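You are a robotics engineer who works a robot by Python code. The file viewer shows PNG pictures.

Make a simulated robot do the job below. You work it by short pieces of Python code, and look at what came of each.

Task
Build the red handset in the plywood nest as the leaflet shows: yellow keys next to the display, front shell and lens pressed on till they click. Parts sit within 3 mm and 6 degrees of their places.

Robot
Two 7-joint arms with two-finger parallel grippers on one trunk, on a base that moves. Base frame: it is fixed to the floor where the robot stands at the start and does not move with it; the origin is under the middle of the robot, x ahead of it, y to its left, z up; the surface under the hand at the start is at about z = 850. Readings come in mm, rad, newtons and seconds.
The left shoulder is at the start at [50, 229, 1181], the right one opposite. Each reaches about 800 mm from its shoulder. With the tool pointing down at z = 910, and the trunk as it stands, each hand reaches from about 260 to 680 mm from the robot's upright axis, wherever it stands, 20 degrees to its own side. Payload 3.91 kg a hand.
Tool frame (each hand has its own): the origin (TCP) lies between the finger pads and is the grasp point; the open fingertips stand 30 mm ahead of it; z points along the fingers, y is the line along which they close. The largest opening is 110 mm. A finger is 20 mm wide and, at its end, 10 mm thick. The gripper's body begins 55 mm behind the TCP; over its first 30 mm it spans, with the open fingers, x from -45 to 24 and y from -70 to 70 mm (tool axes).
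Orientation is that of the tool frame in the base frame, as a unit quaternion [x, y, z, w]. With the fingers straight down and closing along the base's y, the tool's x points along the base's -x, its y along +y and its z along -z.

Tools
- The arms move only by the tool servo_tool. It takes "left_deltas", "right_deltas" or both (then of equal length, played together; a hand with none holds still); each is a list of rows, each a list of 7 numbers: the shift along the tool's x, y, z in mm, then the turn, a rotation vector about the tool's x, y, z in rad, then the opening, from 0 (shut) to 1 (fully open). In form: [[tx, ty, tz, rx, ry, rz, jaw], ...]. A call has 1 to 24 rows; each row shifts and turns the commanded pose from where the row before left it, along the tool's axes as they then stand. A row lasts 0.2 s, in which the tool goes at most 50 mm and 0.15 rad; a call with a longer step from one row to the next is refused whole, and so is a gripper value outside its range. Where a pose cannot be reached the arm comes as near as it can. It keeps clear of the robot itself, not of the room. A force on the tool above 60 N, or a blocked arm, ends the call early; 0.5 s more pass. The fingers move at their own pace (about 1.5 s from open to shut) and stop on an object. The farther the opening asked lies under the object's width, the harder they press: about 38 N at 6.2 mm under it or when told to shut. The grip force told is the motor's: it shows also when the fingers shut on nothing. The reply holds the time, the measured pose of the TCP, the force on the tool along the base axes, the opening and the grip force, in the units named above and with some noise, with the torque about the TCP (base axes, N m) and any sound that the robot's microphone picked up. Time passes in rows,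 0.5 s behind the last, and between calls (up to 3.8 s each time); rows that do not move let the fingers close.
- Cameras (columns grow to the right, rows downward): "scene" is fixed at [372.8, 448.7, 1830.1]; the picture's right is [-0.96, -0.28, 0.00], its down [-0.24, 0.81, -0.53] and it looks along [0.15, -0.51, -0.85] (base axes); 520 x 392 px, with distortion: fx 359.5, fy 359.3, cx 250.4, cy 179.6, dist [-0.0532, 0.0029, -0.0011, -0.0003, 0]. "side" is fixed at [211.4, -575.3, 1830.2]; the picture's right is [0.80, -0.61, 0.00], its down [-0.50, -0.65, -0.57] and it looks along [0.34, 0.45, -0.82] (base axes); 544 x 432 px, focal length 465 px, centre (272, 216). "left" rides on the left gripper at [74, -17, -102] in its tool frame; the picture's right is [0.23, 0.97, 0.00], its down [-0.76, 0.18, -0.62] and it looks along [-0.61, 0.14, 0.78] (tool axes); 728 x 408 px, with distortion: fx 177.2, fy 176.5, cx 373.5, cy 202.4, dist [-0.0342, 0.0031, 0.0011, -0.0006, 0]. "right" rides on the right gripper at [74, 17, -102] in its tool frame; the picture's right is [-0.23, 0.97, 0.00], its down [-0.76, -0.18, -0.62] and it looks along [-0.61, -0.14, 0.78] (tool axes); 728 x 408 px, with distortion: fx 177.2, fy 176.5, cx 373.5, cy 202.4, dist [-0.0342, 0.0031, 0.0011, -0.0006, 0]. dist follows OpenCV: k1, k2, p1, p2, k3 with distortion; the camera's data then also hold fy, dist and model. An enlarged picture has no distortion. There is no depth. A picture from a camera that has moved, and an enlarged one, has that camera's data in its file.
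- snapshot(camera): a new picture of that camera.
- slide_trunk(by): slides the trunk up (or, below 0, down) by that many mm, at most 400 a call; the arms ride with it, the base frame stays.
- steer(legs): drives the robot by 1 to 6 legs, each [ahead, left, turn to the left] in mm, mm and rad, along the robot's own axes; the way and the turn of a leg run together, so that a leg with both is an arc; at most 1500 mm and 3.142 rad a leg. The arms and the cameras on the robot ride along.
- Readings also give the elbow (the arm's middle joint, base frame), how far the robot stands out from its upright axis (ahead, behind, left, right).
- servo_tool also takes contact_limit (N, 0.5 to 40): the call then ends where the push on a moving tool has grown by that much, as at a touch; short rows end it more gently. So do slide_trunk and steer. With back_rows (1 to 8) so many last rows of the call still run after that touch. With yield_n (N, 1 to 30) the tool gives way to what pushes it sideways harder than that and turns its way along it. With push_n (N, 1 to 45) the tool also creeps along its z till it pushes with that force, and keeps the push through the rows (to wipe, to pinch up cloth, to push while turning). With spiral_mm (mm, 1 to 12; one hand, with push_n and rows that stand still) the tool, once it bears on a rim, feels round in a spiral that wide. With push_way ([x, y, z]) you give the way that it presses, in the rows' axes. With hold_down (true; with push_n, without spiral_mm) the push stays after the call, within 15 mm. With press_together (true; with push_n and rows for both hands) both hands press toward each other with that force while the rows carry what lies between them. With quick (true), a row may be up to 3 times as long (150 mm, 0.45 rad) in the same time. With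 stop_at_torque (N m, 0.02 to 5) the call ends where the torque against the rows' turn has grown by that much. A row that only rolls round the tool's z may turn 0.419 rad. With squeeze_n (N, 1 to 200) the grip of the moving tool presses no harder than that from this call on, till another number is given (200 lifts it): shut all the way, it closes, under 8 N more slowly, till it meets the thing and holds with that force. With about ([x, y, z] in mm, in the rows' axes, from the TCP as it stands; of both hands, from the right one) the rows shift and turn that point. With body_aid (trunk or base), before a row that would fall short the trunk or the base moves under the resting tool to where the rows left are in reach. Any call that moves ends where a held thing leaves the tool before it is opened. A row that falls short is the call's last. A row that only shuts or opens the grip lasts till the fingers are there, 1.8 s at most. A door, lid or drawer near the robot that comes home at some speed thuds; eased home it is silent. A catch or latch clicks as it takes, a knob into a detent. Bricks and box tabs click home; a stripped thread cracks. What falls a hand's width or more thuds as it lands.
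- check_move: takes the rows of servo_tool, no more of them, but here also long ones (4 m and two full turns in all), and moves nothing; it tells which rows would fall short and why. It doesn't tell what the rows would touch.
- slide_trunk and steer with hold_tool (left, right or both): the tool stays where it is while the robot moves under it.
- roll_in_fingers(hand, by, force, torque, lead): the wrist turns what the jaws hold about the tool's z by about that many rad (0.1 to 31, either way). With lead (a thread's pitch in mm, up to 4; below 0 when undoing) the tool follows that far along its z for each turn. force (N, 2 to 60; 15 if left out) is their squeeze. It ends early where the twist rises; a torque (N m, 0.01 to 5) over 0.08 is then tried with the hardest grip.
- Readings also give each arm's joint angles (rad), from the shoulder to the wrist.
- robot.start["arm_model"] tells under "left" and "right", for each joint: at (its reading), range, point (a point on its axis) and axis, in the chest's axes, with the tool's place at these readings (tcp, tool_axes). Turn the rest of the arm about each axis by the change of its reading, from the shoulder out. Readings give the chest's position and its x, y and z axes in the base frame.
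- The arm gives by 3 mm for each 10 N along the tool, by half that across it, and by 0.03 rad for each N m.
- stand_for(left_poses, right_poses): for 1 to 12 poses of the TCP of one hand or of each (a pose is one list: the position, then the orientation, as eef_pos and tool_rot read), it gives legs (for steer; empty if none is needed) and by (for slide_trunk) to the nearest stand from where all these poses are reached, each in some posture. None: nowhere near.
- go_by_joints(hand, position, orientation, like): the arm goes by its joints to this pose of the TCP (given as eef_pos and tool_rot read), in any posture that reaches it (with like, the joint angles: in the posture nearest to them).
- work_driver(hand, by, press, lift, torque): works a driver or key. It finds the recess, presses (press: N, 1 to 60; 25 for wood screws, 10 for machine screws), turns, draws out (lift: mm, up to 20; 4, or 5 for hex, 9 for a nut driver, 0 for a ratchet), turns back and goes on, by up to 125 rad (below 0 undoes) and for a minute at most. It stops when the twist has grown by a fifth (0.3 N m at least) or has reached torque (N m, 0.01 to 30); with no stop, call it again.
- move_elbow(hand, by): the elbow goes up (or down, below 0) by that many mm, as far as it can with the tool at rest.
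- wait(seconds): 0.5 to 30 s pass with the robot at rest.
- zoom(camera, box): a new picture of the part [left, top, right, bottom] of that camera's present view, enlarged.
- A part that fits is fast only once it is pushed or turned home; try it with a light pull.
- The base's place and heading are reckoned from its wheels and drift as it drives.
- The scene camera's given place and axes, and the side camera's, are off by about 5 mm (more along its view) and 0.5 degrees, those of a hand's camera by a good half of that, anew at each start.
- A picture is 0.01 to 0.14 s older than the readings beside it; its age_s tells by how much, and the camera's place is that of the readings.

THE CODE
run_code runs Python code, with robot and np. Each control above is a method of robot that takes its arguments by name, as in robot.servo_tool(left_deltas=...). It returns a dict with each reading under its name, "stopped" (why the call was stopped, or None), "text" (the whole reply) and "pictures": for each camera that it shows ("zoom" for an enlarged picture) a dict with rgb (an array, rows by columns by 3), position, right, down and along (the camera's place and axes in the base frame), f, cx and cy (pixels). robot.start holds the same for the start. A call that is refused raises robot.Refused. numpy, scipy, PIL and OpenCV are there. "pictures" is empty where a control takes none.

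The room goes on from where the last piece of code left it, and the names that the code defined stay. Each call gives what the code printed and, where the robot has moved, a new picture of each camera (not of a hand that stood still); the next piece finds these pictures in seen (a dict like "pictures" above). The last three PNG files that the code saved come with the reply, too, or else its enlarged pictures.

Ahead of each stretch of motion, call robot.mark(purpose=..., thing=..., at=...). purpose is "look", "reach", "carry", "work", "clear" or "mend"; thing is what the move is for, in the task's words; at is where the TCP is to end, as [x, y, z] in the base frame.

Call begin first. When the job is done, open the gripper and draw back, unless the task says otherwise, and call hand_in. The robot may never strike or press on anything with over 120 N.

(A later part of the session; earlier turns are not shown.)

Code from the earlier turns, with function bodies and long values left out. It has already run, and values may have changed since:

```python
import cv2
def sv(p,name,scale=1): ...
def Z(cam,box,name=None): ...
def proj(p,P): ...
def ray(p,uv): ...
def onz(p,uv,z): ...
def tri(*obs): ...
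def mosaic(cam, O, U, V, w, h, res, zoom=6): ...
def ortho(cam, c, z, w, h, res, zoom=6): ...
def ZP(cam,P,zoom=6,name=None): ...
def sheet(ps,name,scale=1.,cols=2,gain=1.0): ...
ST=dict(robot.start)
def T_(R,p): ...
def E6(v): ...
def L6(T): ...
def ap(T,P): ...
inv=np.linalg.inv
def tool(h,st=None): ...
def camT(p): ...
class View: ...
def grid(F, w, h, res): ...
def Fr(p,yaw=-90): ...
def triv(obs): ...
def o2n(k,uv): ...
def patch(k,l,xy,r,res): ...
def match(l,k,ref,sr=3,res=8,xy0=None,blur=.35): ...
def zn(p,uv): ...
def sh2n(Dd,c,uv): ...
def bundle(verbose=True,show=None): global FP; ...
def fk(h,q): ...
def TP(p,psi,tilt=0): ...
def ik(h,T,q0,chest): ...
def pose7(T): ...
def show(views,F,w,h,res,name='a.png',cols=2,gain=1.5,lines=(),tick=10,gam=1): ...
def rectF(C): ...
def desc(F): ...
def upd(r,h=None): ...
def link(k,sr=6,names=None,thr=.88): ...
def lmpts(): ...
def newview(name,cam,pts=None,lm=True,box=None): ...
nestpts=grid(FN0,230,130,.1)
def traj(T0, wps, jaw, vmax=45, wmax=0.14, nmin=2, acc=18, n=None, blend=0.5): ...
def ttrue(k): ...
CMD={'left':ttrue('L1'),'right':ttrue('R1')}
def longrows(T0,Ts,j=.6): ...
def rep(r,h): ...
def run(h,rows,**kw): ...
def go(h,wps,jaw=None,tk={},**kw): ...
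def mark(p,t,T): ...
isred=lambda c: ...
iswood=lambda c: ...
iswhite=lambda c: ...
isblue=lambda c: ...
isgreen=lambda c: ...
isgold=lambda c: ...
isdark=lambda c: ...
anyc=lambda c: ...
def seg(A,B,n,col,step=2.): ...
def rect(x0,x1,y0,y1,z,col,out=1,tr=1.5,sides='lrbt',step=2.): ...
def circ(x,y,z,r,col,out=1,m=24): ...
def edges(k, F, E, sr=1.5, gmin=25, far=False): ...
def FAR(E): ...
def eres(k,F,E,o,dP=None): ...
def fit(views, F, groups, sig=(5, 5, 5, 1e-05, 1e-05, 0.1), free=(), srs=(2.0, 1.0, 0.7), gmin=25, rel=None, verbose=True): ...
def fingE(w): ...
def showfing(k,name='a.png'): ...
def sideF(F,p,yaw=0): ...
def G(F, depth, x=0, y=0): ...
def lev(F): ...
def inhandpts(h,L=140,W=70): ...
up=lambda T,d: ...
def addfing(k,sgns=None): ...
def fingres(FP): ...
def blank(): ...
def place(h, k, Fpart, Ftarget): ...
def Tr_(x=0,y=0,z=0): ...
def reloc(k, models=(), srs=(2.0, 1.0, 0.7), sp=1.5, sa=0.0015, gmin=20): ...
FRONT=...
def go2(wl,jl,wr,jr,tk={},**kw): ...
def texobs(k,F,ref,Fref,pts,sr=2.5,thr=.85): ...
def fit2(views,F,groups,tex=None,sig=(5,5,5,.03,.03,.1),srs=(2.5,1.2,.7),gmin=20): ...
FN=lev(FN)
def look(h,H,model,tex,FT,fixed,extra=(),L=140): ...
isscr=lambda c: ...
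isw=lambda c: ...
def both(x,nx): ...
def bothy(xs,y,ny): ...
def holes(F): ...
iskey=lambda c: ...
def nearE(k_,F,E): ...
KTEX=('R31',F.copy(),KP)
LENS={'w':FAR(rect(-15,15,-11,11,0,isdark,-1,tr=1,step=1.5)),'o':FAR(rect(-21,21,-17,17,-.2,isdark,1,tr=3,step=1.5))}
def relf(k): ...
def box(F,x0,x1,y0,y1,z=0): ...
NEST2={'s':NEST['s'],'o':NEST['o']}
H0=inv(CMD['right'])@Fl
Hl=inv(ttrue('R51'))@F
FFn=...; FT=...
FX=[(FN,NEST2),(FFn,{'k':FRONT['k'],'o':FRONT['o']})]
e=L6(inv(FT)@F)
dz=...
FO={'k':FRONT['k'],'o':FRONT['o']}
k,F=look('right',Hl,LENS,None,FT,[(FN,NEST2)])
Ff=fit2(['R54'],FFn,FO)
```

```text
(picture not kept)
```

```python
mark('work','lens',up(CMD['right'],-2.2))
run('right',[[.15,-.1,.7,0,0,0,0],[0,0,.7,0,0,0,0],[0,0,.7,0,0,0,0]],contact_limit=3)
Trest=TP([500,-430,1000],-80);mark('clear','lens',Trest)
run('right',[[0,0,0,0,0,0,.4]])
go('right',[up(CMD['right'],60),Trest],jaw=lambda s:float(np.interp(s,[.15,.8],[.4,1])),tk=dict(acc=14))
newview('side60','side',nestpts,lm=False);newview('scene60','scene',nestpts,lm=False);vv=['side60','scene60']
FFn=fit2(vv,FN@Tr_(z=13.6),FO);print('front in nest',desc(inv(FN)@FFn))
FL=fit2(vv,FFn@Tr_(-25.1,0,2.5),LENS);print('lens in front',desc(inv(FFn)@FL))
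Fk=fit2(vv,FFn@Tr_(27.7,-.5,1.7),{},KTEX);print('keypad in front',desc(inv(FFn)@Fk))
i1=show(vv,FFn,170,80,5,None,gain=1.5,gam=.8)
i2=[np.clip(cv2.resize(ZP(c,FFn[:3,3])['rgb'],None,fx=1.5,fy=1.5,interpolation=cv2.INTER_CUBIC)*1.4,0,255).astype(np.uint8) for c in('side','scene')]
sheet(i1+i2,'a.png')
```

```text
right t 106.3 pos [509.4, -170.8, 908.5] cmd [ 509.8 -169.6  908.5] F [0.7, -0.2, -0.8] M [0.04, -0.03, 0.01] w 32.9 gf 22.3 stop None ["right joints allow a turn about the tool's z of: [3.491, -2.793]"]
right t 106.9 pos [509.4, -170.8, 908.3] cmd [ 509.8 -169.6  908.5] F [-0.2, -0.1, 0.0] M [0.01, -0.03, -0.02] w 44.0 gf 0.1 stop None ["right joints allow a turn about the tool's z of: [3.491, -2.793]"]
right t 109.5 pos [500.4, -431.1, 1000.0] cmd [ 500. -430. 1000.] F [0.5, -0.5, -0.1] M [0.0, 0.01, 0.0] w 110.0 gf 0.1 stop None ["right joints allow a turn about the tool's z of: [4.014, -1.745]"]
fit (array([ 508.26, -193.86,  877.51]), array([-93.32,   0.05,   0.01])) {'side60': (147, 0.02), 'scene60': (147, 0.04)} {}
front in nest (array([-0.16,  0.54, 13.47]), array([0.02, 0.05, 0.01]))
fit (array([ 509.68, -168.94,  880.27]), array([-92.96,   0.51,  -0.5 ])) {'side60': (73, 0.02), 'scene60': (72, 0.04)} {}
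lens in front (array([-24.96,  -0.02,   2.73]), array([ 0.36,  0.46, -0.51]))
fit (array([ 506.05, -221.4 ,  879.31]), array([-93.23,  -0.19,   0.14])) {} {'side60': (12, 0.04), 'scene60': (12, 0.03)}
keypad in front (array([27.63, -0.6 ,  1.82]), array([ 0.09, -0.24,  0.13]))
at 110 s; pictures: scene, right, side, a.png
```

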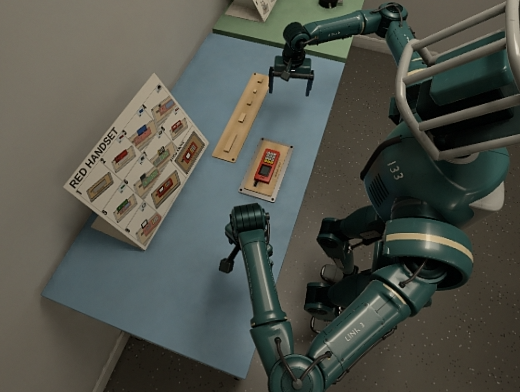

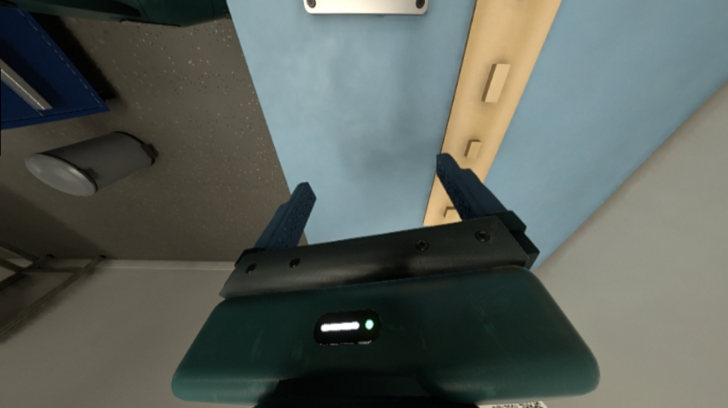

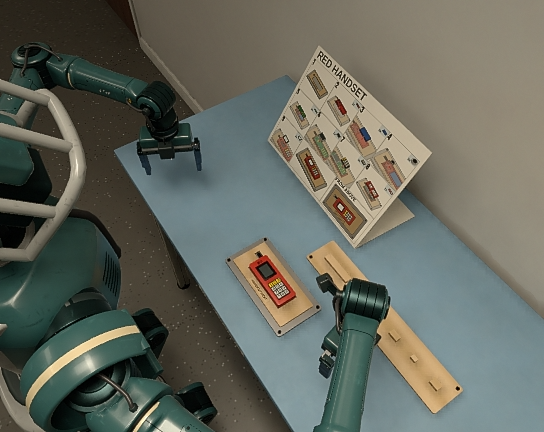

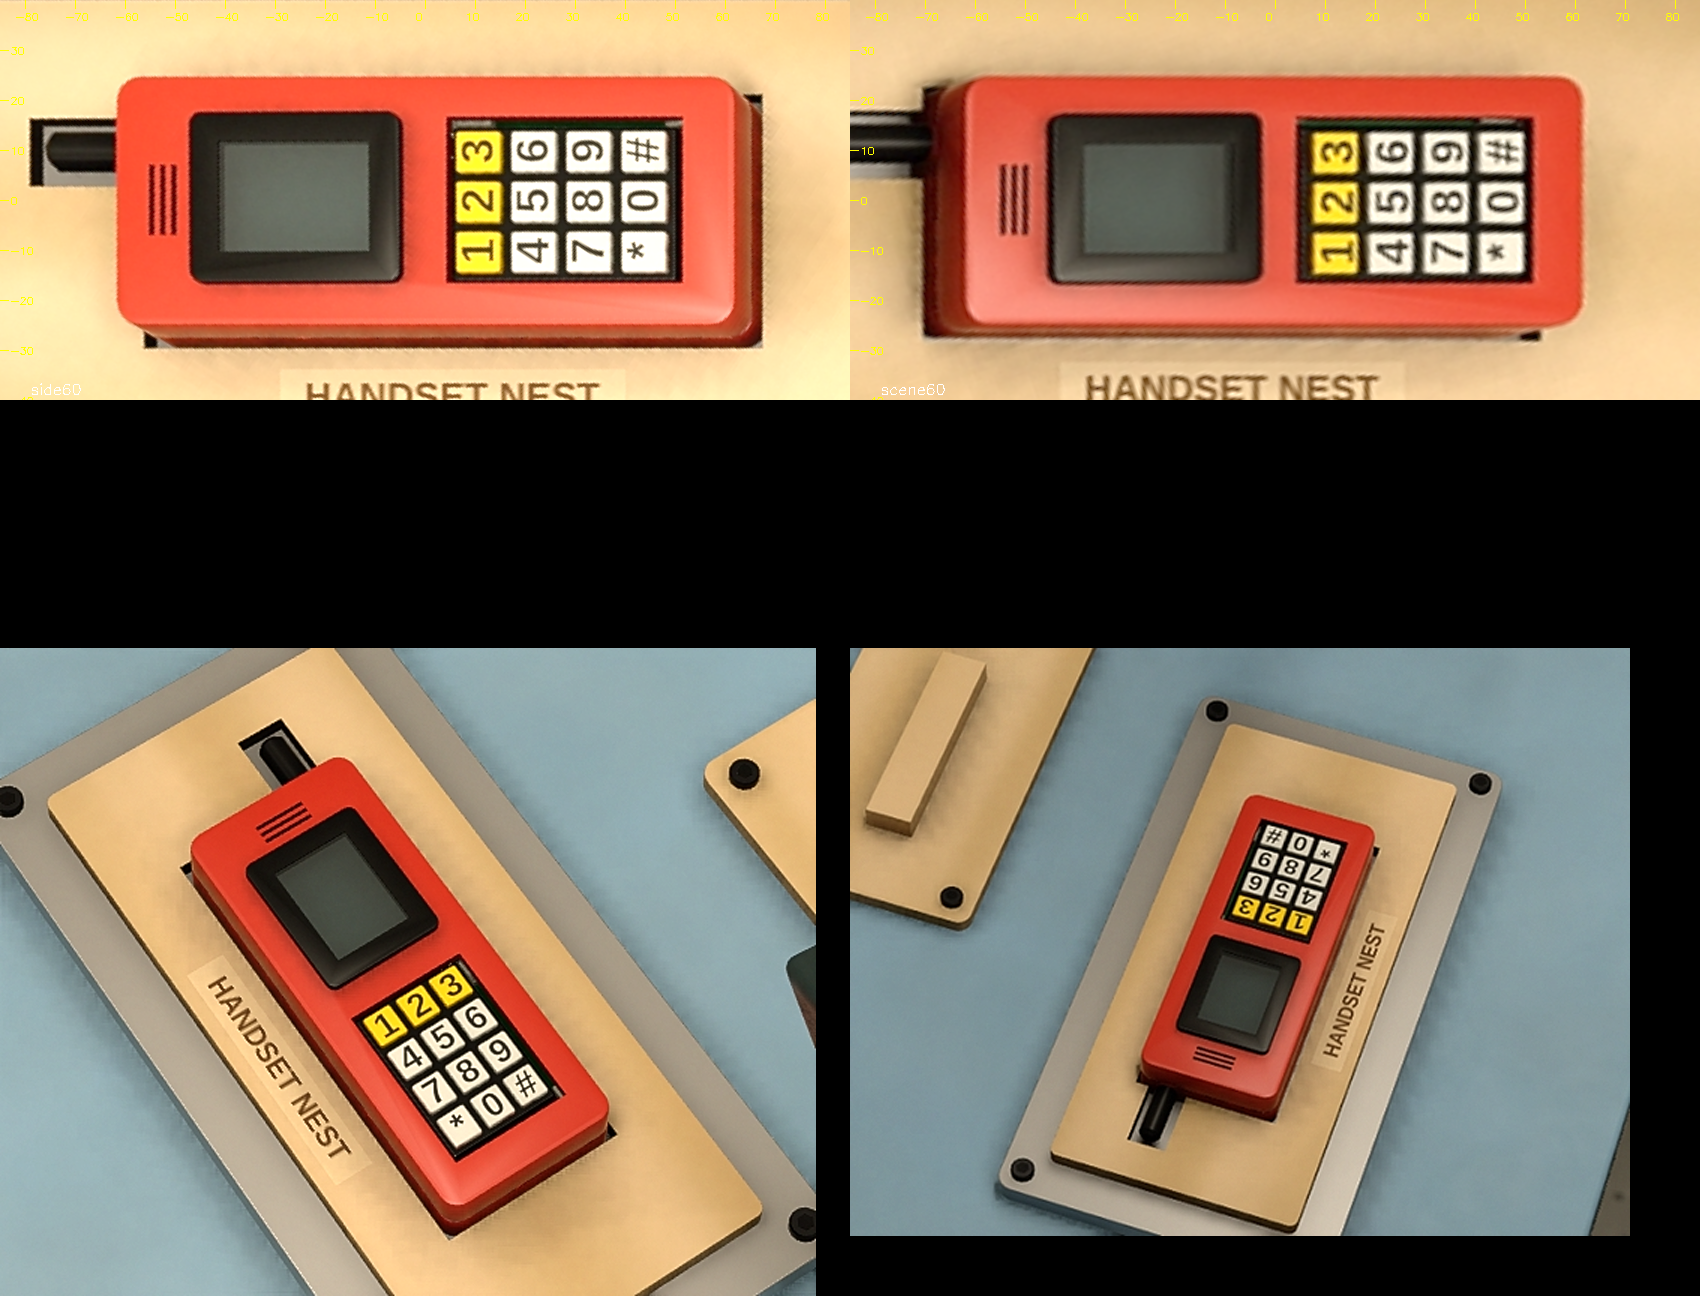

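Request:
hand_in()

```text
Handed in.
```

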